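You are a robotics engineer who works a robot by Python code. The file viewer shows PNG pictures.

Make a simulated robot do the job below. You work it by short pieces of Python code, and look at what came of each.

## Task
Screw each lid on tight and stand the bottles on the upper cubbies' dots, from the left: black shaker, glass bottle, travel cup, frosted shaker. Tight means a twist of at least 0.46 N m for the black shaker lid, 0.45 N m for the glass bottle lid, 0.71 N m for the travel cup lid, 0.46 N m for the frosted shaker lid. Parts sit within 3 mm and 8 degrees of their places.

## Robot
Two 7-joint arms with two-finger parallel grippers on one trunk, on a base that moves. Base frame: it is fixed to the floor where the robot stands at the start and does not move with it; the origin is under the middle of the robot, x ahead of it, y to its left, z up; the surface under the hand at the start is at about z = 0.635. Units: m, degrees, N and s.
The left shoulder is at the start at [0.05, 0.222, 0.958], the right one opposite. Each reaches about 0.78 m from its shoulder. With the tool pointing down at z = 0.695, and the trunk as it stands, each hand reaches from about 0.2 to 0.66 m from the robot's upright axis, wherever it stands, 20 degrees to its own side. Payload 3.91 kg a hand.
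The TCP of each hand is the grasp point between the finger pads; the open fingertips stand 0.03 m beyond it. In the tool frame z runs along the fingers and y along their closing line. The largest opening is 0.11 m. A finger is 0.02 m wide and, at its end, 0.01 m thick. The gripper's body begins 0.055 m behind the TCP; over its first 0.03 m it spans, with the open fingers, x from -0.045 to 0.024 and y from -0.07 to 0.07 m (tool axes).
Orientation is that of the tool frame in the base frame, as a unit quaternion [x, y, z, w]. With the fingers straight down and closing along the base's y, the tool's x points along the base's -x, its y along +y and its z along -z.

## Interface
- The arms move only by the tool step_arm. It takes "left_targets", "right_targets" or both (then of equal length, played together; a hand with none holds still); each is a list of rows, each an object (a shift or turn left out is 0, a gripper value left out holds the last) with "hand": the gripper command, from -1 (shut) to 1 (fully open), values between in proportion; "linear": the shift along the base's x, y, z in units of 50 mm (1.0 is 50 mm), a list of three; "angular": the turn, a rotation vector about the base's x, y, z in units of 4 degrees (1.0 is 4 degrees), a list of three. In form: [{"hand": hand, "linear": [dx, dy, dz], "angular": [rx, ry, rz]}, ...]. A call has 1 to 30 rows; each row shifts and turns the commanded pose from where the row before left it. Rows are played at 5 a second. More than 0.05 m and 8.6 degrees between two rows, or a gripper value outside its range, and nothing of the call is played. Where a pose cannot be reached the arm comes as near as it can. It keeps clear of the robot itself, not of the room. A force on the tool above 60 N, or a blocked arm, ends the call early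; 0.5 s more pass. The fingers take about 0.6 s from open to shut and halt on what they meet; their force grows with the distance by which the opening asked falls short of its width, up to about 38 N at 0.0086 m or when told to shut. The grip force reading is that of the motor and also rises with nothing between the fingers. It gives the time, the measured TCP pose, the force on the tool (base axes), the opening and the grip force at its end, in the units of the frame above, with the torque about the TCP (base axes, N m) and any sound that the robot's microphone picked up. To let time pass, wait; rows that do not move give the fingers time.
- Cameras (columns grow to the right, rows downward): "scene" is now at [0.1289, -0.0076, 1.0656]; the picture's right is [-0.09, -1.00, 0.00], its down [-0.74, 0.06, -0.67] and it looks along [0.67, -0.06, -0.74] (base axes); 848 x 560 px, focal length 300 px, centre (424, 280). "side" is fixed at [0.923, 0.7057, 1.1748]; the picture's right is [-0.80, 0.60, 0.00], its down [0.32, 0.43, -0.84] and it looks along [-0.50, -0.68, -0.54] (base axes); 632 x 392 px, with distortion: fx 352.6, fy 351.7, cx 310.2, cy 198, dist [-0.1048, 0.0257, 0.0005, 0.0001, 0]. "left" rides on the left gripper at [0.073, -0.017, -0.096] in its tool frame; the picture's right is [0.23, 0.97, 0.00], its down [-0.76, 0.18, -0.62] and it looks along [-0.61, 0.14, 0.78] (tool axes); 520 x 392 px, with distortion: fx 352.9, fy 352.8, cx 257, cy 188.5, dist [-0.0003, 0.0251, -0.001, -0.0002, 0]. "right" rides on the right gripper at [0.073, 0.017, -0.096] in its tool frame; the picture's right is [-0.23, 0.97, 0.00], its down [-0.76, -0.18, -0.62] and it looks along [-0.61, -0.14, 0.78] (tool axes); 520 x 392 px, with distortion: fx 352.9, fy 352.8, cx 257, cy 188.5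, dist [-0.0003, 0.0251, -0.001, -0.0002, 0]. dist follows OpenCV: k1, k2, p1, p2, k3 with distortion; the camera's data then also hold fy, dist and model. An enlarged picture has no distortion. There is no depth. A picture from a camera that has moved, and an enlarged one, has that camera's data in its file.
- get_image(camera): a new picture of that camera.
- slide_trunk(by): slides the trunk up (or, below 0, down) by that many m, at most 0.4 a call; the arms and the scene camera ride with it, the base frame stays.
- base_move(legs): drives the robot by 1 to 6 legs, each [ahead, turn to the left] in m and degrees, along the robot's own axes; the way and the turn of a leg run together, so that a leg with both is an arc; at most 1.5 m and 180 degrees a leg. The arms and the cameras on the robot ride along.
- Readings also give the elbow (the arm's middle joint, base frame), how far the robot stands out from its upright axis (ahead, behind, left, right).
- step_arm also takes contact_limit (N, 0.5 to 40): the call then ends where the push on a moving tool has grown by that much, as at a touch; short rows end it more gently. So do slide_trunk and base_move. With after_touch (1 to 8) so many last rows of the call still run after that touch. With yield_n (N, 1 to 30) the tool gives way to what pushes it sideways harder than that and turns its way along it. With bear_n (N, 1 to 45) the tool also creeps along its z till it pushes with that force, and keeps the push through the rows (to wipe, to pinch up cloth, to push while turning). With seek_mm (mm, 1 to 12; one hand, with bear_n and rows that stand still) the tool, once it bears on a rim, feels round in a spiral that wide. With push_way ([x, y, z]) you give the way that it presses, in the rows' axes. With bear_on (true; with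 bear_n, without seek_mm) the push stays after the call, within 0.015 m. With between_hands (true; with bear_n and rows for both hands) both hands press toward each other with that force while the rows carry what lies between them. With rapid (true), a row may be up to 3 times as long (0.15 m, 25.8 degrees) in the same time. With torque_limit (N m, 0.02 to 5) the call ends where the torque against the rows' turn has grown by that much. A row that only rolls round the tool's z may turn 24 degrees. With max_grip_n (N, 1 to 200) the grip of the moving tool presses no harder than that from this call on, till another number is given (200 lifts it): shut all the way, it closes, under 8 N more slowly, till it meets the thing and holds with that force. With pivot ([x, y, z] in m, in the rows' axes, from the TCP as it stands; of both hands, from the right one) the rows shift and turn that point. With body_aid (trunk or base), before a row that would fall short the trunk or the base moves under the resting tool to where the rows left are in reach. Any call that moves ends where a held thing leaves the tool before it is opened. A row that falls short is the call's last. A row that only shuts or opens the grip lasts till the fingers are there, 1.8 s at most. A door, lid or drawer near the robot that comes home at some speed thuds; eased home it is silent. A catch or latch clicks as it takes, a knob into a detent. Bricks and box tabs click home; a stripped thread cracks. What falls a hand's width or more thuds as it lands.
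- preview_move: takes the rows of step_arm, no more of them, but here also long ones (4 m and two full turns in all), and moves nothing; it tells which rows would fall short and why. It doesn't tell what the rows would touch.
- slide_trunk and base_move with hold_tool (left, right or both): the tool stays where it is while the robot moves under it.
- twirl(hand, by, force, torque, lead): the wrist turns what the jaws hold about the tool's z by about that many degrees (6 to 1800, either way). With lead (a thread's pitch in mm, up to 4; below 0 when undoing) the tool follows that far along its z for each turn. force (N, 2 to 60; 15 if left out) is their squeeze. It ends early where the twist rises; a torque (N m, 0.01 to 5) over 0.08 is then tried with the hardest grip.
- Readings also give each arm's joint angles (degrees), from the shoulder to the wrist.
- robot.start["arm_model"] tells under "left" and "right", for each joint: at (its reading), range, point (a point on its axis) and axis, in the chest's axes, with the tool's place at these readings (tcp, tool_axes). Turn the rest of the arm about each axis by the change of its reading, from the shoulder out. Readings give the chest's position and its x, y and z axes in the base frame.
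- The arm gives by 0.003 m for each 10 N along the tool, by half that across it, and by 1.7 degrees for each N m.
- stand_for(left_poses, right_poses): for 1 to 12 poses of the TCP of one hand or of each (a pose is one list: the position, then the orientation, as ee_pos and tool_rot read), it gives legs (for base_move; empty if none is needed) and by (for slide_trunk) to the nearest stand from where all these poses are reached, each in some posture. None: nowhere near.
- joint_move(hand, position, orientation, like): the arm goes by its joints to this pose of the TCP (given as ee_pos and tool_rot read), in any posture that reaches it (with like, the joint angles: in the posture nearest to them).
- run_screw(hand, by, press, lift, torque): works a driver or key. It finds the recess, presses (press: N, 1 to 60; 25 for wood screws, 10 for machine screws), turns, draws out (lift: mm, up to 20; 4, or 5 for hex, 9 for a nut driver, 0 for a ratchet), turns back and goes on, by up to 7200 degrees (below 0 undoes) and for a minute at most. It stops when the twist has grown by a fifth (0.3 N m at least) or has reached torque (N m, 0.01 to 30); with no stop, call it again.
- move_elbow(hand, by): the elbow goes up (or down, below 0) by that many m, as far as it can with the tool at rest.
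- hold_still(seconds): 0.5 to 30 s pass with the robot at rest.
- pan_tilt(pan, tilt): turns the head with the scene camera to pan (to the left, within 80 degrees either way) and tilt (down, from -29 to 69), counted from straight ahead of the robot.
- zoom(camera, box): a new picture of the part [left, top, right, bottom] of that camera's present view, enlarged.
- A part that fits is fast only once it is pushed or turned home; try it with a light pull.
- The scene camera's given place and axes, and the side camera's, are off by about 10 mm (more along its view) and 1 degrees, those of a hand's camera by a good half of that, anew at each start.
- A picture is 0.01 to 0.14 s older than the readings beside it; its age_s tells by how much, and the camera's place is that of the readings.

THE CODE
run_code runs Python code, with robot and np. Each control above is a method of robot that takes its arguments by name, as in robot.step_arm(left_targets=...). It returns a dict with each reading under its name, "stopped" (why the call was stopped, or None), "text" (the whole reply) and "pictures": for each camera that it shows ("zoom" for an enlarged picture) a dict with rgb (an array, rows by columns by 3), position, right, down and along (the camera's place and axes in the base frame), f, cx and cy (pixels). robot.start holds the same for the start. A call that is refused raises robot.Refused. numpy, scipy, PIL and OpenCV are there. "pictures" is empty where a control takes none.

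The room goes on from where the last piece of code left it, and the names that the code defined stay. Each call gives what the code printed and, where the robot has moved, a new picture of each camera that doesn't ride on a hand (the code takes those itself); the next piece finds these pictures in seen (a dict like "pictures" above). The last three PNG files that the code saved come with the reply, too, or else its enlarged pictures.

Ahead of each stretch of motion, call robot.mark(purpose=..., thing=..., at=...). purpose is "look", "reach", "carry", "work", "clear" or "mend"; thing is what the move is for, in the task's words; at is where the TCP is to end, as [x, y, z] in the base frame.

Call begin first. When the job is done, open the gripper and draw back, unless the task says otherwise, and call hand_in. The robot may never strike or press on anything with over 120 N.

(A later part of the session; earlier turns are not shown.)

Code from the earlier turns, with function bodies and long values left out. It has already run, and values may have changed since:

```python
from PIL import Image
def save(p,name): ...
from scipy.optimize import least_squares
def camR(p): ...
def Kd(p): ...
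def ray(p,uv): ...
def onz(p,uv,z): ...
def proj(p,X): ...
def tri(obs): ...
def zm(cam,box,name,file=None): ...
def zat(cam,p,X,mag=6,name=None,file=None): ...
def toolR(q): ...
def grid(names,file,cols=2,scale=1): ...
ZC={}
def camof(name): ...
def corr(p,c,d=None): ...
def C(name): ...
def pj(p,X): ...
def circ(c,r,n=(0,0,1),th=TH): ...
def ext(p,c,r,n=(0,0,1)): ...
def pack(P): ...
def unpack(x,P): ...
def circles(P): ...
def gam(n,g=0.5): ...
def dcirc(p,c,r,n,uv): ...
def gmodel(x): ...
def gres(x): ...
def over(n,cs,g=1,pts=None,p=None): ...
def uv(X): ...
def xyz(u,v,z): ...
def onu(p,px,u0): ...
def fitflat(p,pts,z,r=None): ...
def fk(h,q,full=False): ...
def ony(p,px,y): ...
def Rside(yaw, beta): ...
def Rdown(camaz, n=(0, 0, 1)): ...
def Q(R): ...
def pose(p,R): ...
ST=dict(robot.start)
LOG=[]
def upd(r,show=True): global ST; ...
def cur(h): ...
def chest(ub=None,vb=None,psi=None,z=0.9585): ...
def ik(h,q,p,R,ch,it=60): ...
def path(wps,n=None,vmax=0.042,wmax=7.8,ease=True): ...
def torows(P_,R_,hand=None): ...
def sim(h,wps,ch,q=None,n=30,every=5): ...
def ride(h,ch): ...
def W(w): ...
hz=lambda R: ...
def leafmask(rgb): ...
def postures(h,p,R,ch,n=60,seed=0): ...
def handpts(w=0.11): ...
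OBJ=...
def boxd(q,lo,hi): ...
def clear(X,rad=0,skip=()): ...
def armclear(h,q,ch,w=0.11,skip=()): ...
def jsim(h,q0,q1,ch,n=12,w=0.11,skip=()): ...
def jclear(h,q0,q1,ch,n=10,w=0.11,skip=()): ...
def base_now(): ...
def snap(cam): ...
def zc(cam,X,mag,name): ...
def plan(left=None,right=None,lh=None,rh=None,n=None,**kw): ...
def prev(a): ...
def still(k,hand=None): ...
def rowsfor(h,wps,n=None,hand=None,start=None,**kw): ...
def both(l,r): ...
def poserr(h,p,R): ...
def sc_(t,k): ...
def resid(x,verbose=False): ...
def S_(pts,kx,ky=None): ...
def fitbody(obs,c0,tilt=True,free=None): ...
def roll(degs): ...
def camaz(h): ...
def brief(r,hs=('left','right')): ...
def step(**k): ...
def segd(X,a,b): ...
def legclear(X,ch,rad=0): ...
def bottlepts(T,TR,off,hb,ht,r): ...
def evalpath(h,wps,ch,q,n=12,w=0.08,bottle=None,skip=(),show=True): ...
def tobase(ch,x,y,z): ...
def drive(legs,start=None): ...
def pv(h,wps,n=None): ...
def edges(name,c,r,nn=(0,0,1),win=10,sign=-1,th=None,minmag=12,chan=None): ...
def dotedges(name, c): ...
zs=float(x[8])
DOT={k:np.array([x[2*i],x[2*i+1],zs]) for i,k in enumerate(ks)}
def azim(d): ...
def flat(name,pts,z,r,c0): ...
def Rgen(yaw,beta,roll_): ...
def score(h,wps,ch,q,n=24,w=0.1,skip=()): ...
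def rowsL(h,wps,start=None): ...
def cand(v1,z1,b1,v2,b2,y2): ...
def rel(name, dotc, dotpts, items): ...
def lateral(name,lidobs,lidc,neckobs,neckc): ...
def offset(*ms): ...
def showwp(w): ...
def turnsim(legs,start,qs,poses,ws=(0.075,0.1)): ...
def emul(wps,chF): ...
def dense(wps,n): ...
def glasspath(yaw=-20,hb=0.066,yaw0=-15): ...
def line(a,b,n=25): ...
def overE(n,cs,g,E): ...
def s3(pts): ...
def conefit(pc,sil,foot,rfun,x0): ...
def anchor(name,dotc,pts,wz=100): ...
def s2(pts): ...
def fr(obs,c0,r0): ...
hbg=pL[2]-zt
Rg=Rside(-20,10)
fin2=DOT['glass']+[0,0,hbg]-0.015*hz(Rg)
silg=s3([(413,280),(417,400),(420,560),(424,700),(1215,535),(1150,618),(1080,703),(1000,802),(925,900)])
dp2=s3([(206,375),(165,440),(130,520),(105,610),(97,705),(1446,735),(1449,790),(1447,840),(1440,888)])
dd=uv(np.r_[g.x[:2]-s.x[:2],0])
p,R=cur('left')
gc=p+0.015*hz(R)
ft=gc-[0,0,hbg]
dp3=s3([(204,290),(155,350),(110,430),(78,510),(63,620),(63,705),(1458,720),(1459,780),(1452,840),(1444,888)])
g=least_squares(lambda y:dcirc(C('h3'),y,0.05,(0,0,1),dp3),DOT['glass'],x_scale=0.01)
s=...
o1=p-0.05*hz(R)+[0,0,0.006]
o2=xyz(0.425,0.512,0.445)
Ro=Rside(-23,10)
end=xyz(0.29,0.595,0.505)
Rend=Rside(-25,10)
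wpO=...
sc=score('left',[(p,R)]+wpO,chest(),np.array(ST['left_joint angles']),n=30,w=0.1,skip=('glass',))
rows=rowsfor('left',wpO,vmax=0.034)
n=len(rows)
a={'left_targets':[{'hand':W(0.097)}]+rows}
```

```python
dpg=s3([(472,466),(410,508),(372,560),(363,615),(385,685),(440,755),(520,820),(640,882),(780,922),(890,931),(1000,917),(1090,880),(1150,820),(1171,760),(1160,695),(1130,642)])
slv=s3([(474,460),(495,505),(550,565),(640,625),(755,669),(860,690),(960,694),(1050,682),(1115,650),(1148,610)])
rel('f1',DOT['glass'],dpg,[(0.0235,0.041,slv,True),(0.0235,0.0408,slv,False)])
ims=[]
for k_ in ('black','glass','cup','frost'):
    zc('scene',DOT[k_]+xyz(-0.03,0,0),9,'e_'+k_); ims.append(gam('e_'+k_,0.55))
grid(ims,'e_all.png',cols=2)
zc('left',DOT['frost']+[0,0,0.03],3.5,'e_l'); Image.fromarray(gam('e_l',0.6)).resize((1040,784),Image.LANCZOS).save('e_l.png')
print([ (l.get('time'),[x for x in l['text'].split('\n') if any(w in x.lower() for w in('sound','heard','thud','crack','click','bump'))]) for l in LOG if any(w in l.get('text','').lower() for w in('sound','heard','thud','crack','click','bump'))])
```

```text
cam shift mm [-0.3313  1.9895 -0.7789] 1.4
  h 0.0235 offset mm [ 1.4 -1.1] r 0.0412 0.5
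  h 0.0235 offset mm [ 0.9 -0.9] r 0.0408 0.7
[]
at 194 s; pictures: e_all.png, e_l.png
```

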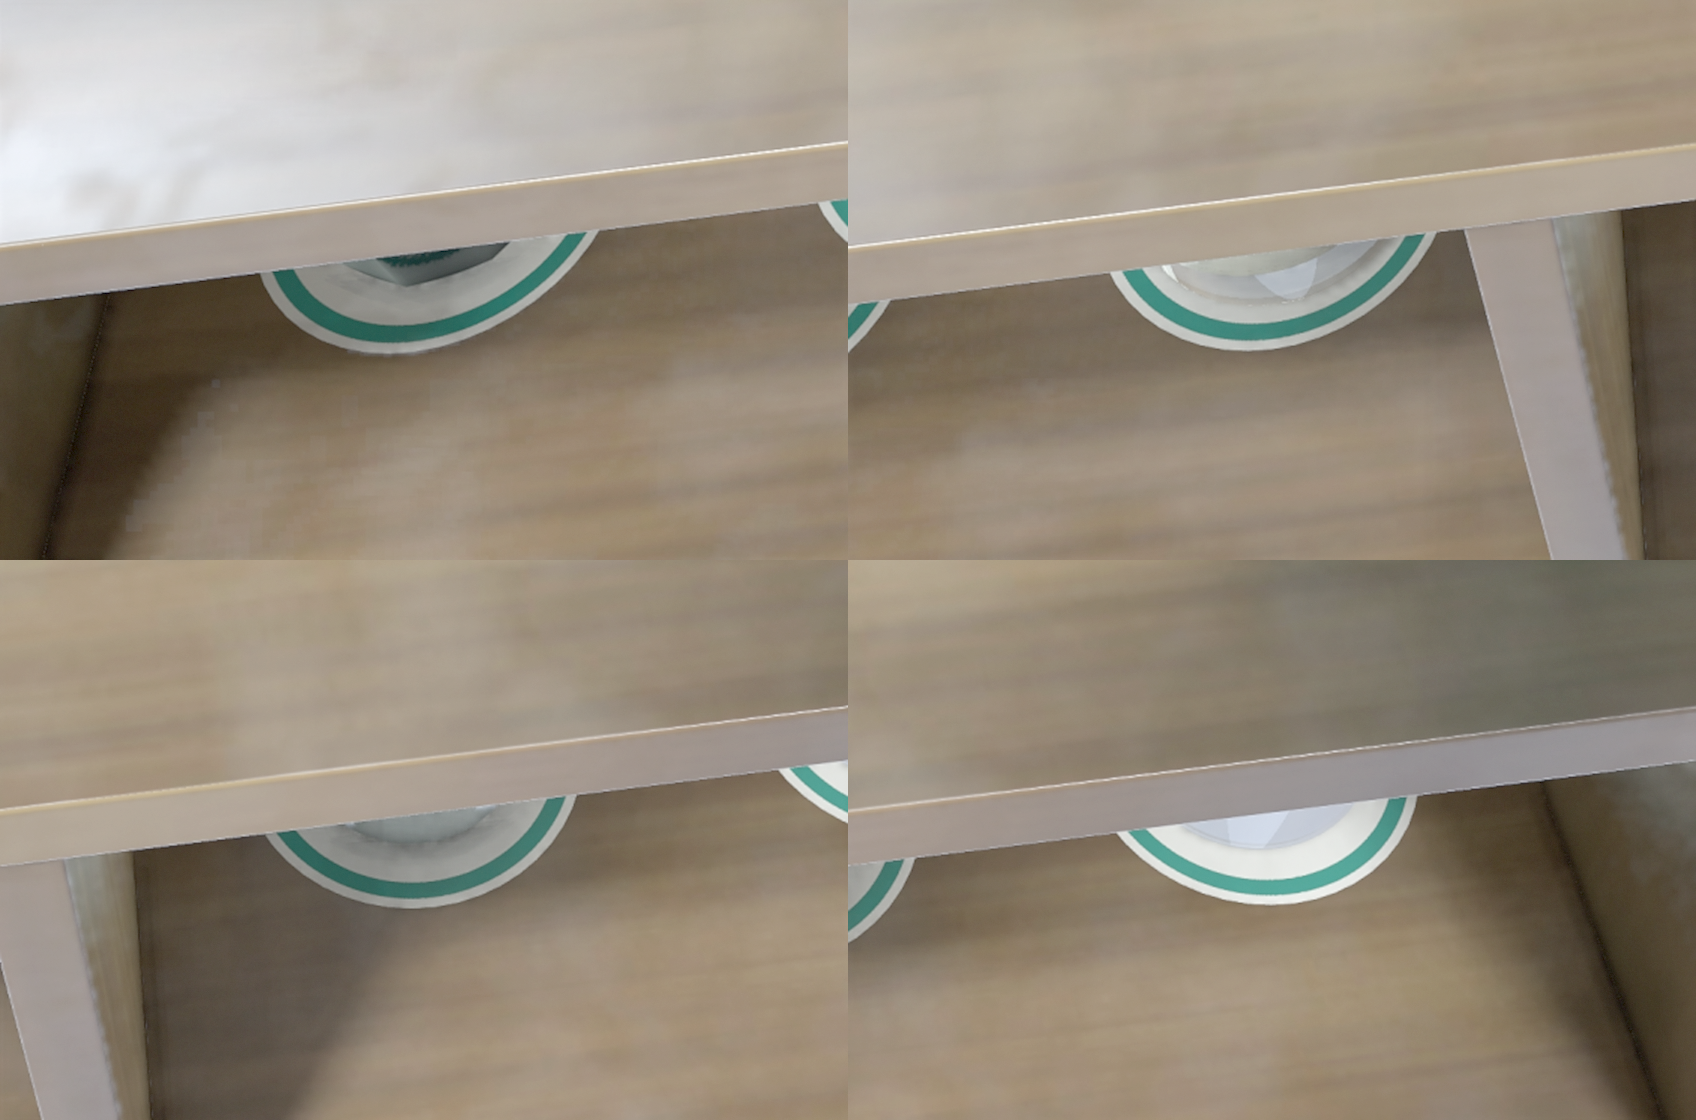

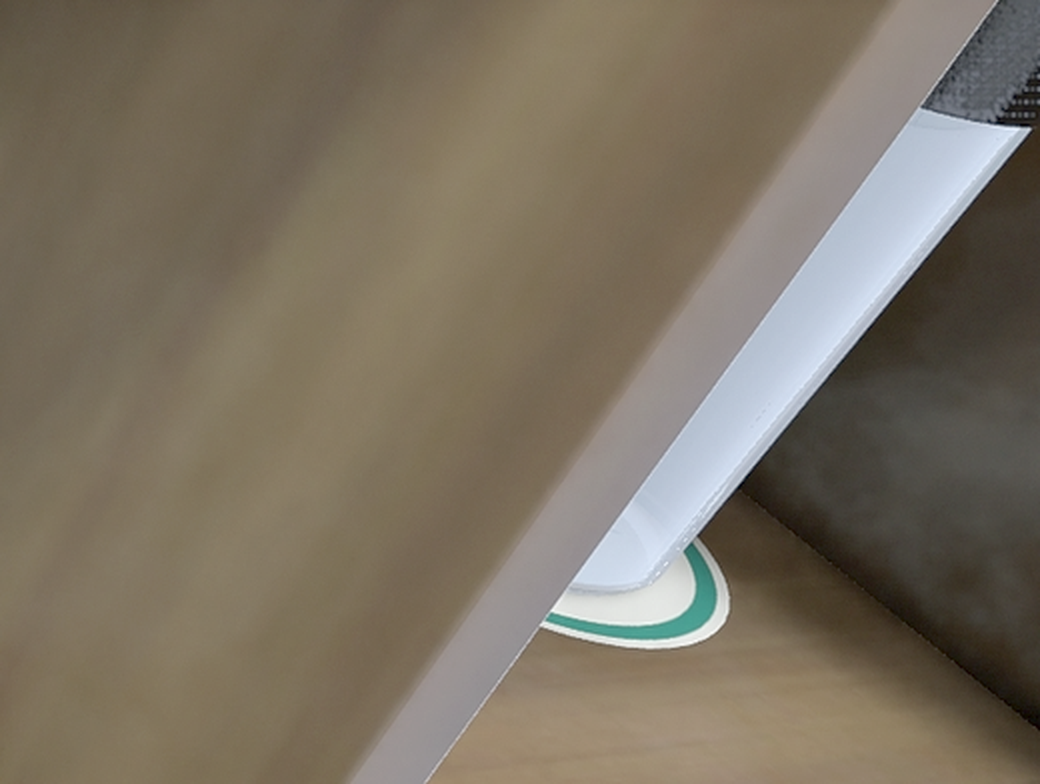

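Request:
hand_in()

```text
Handed in.
```

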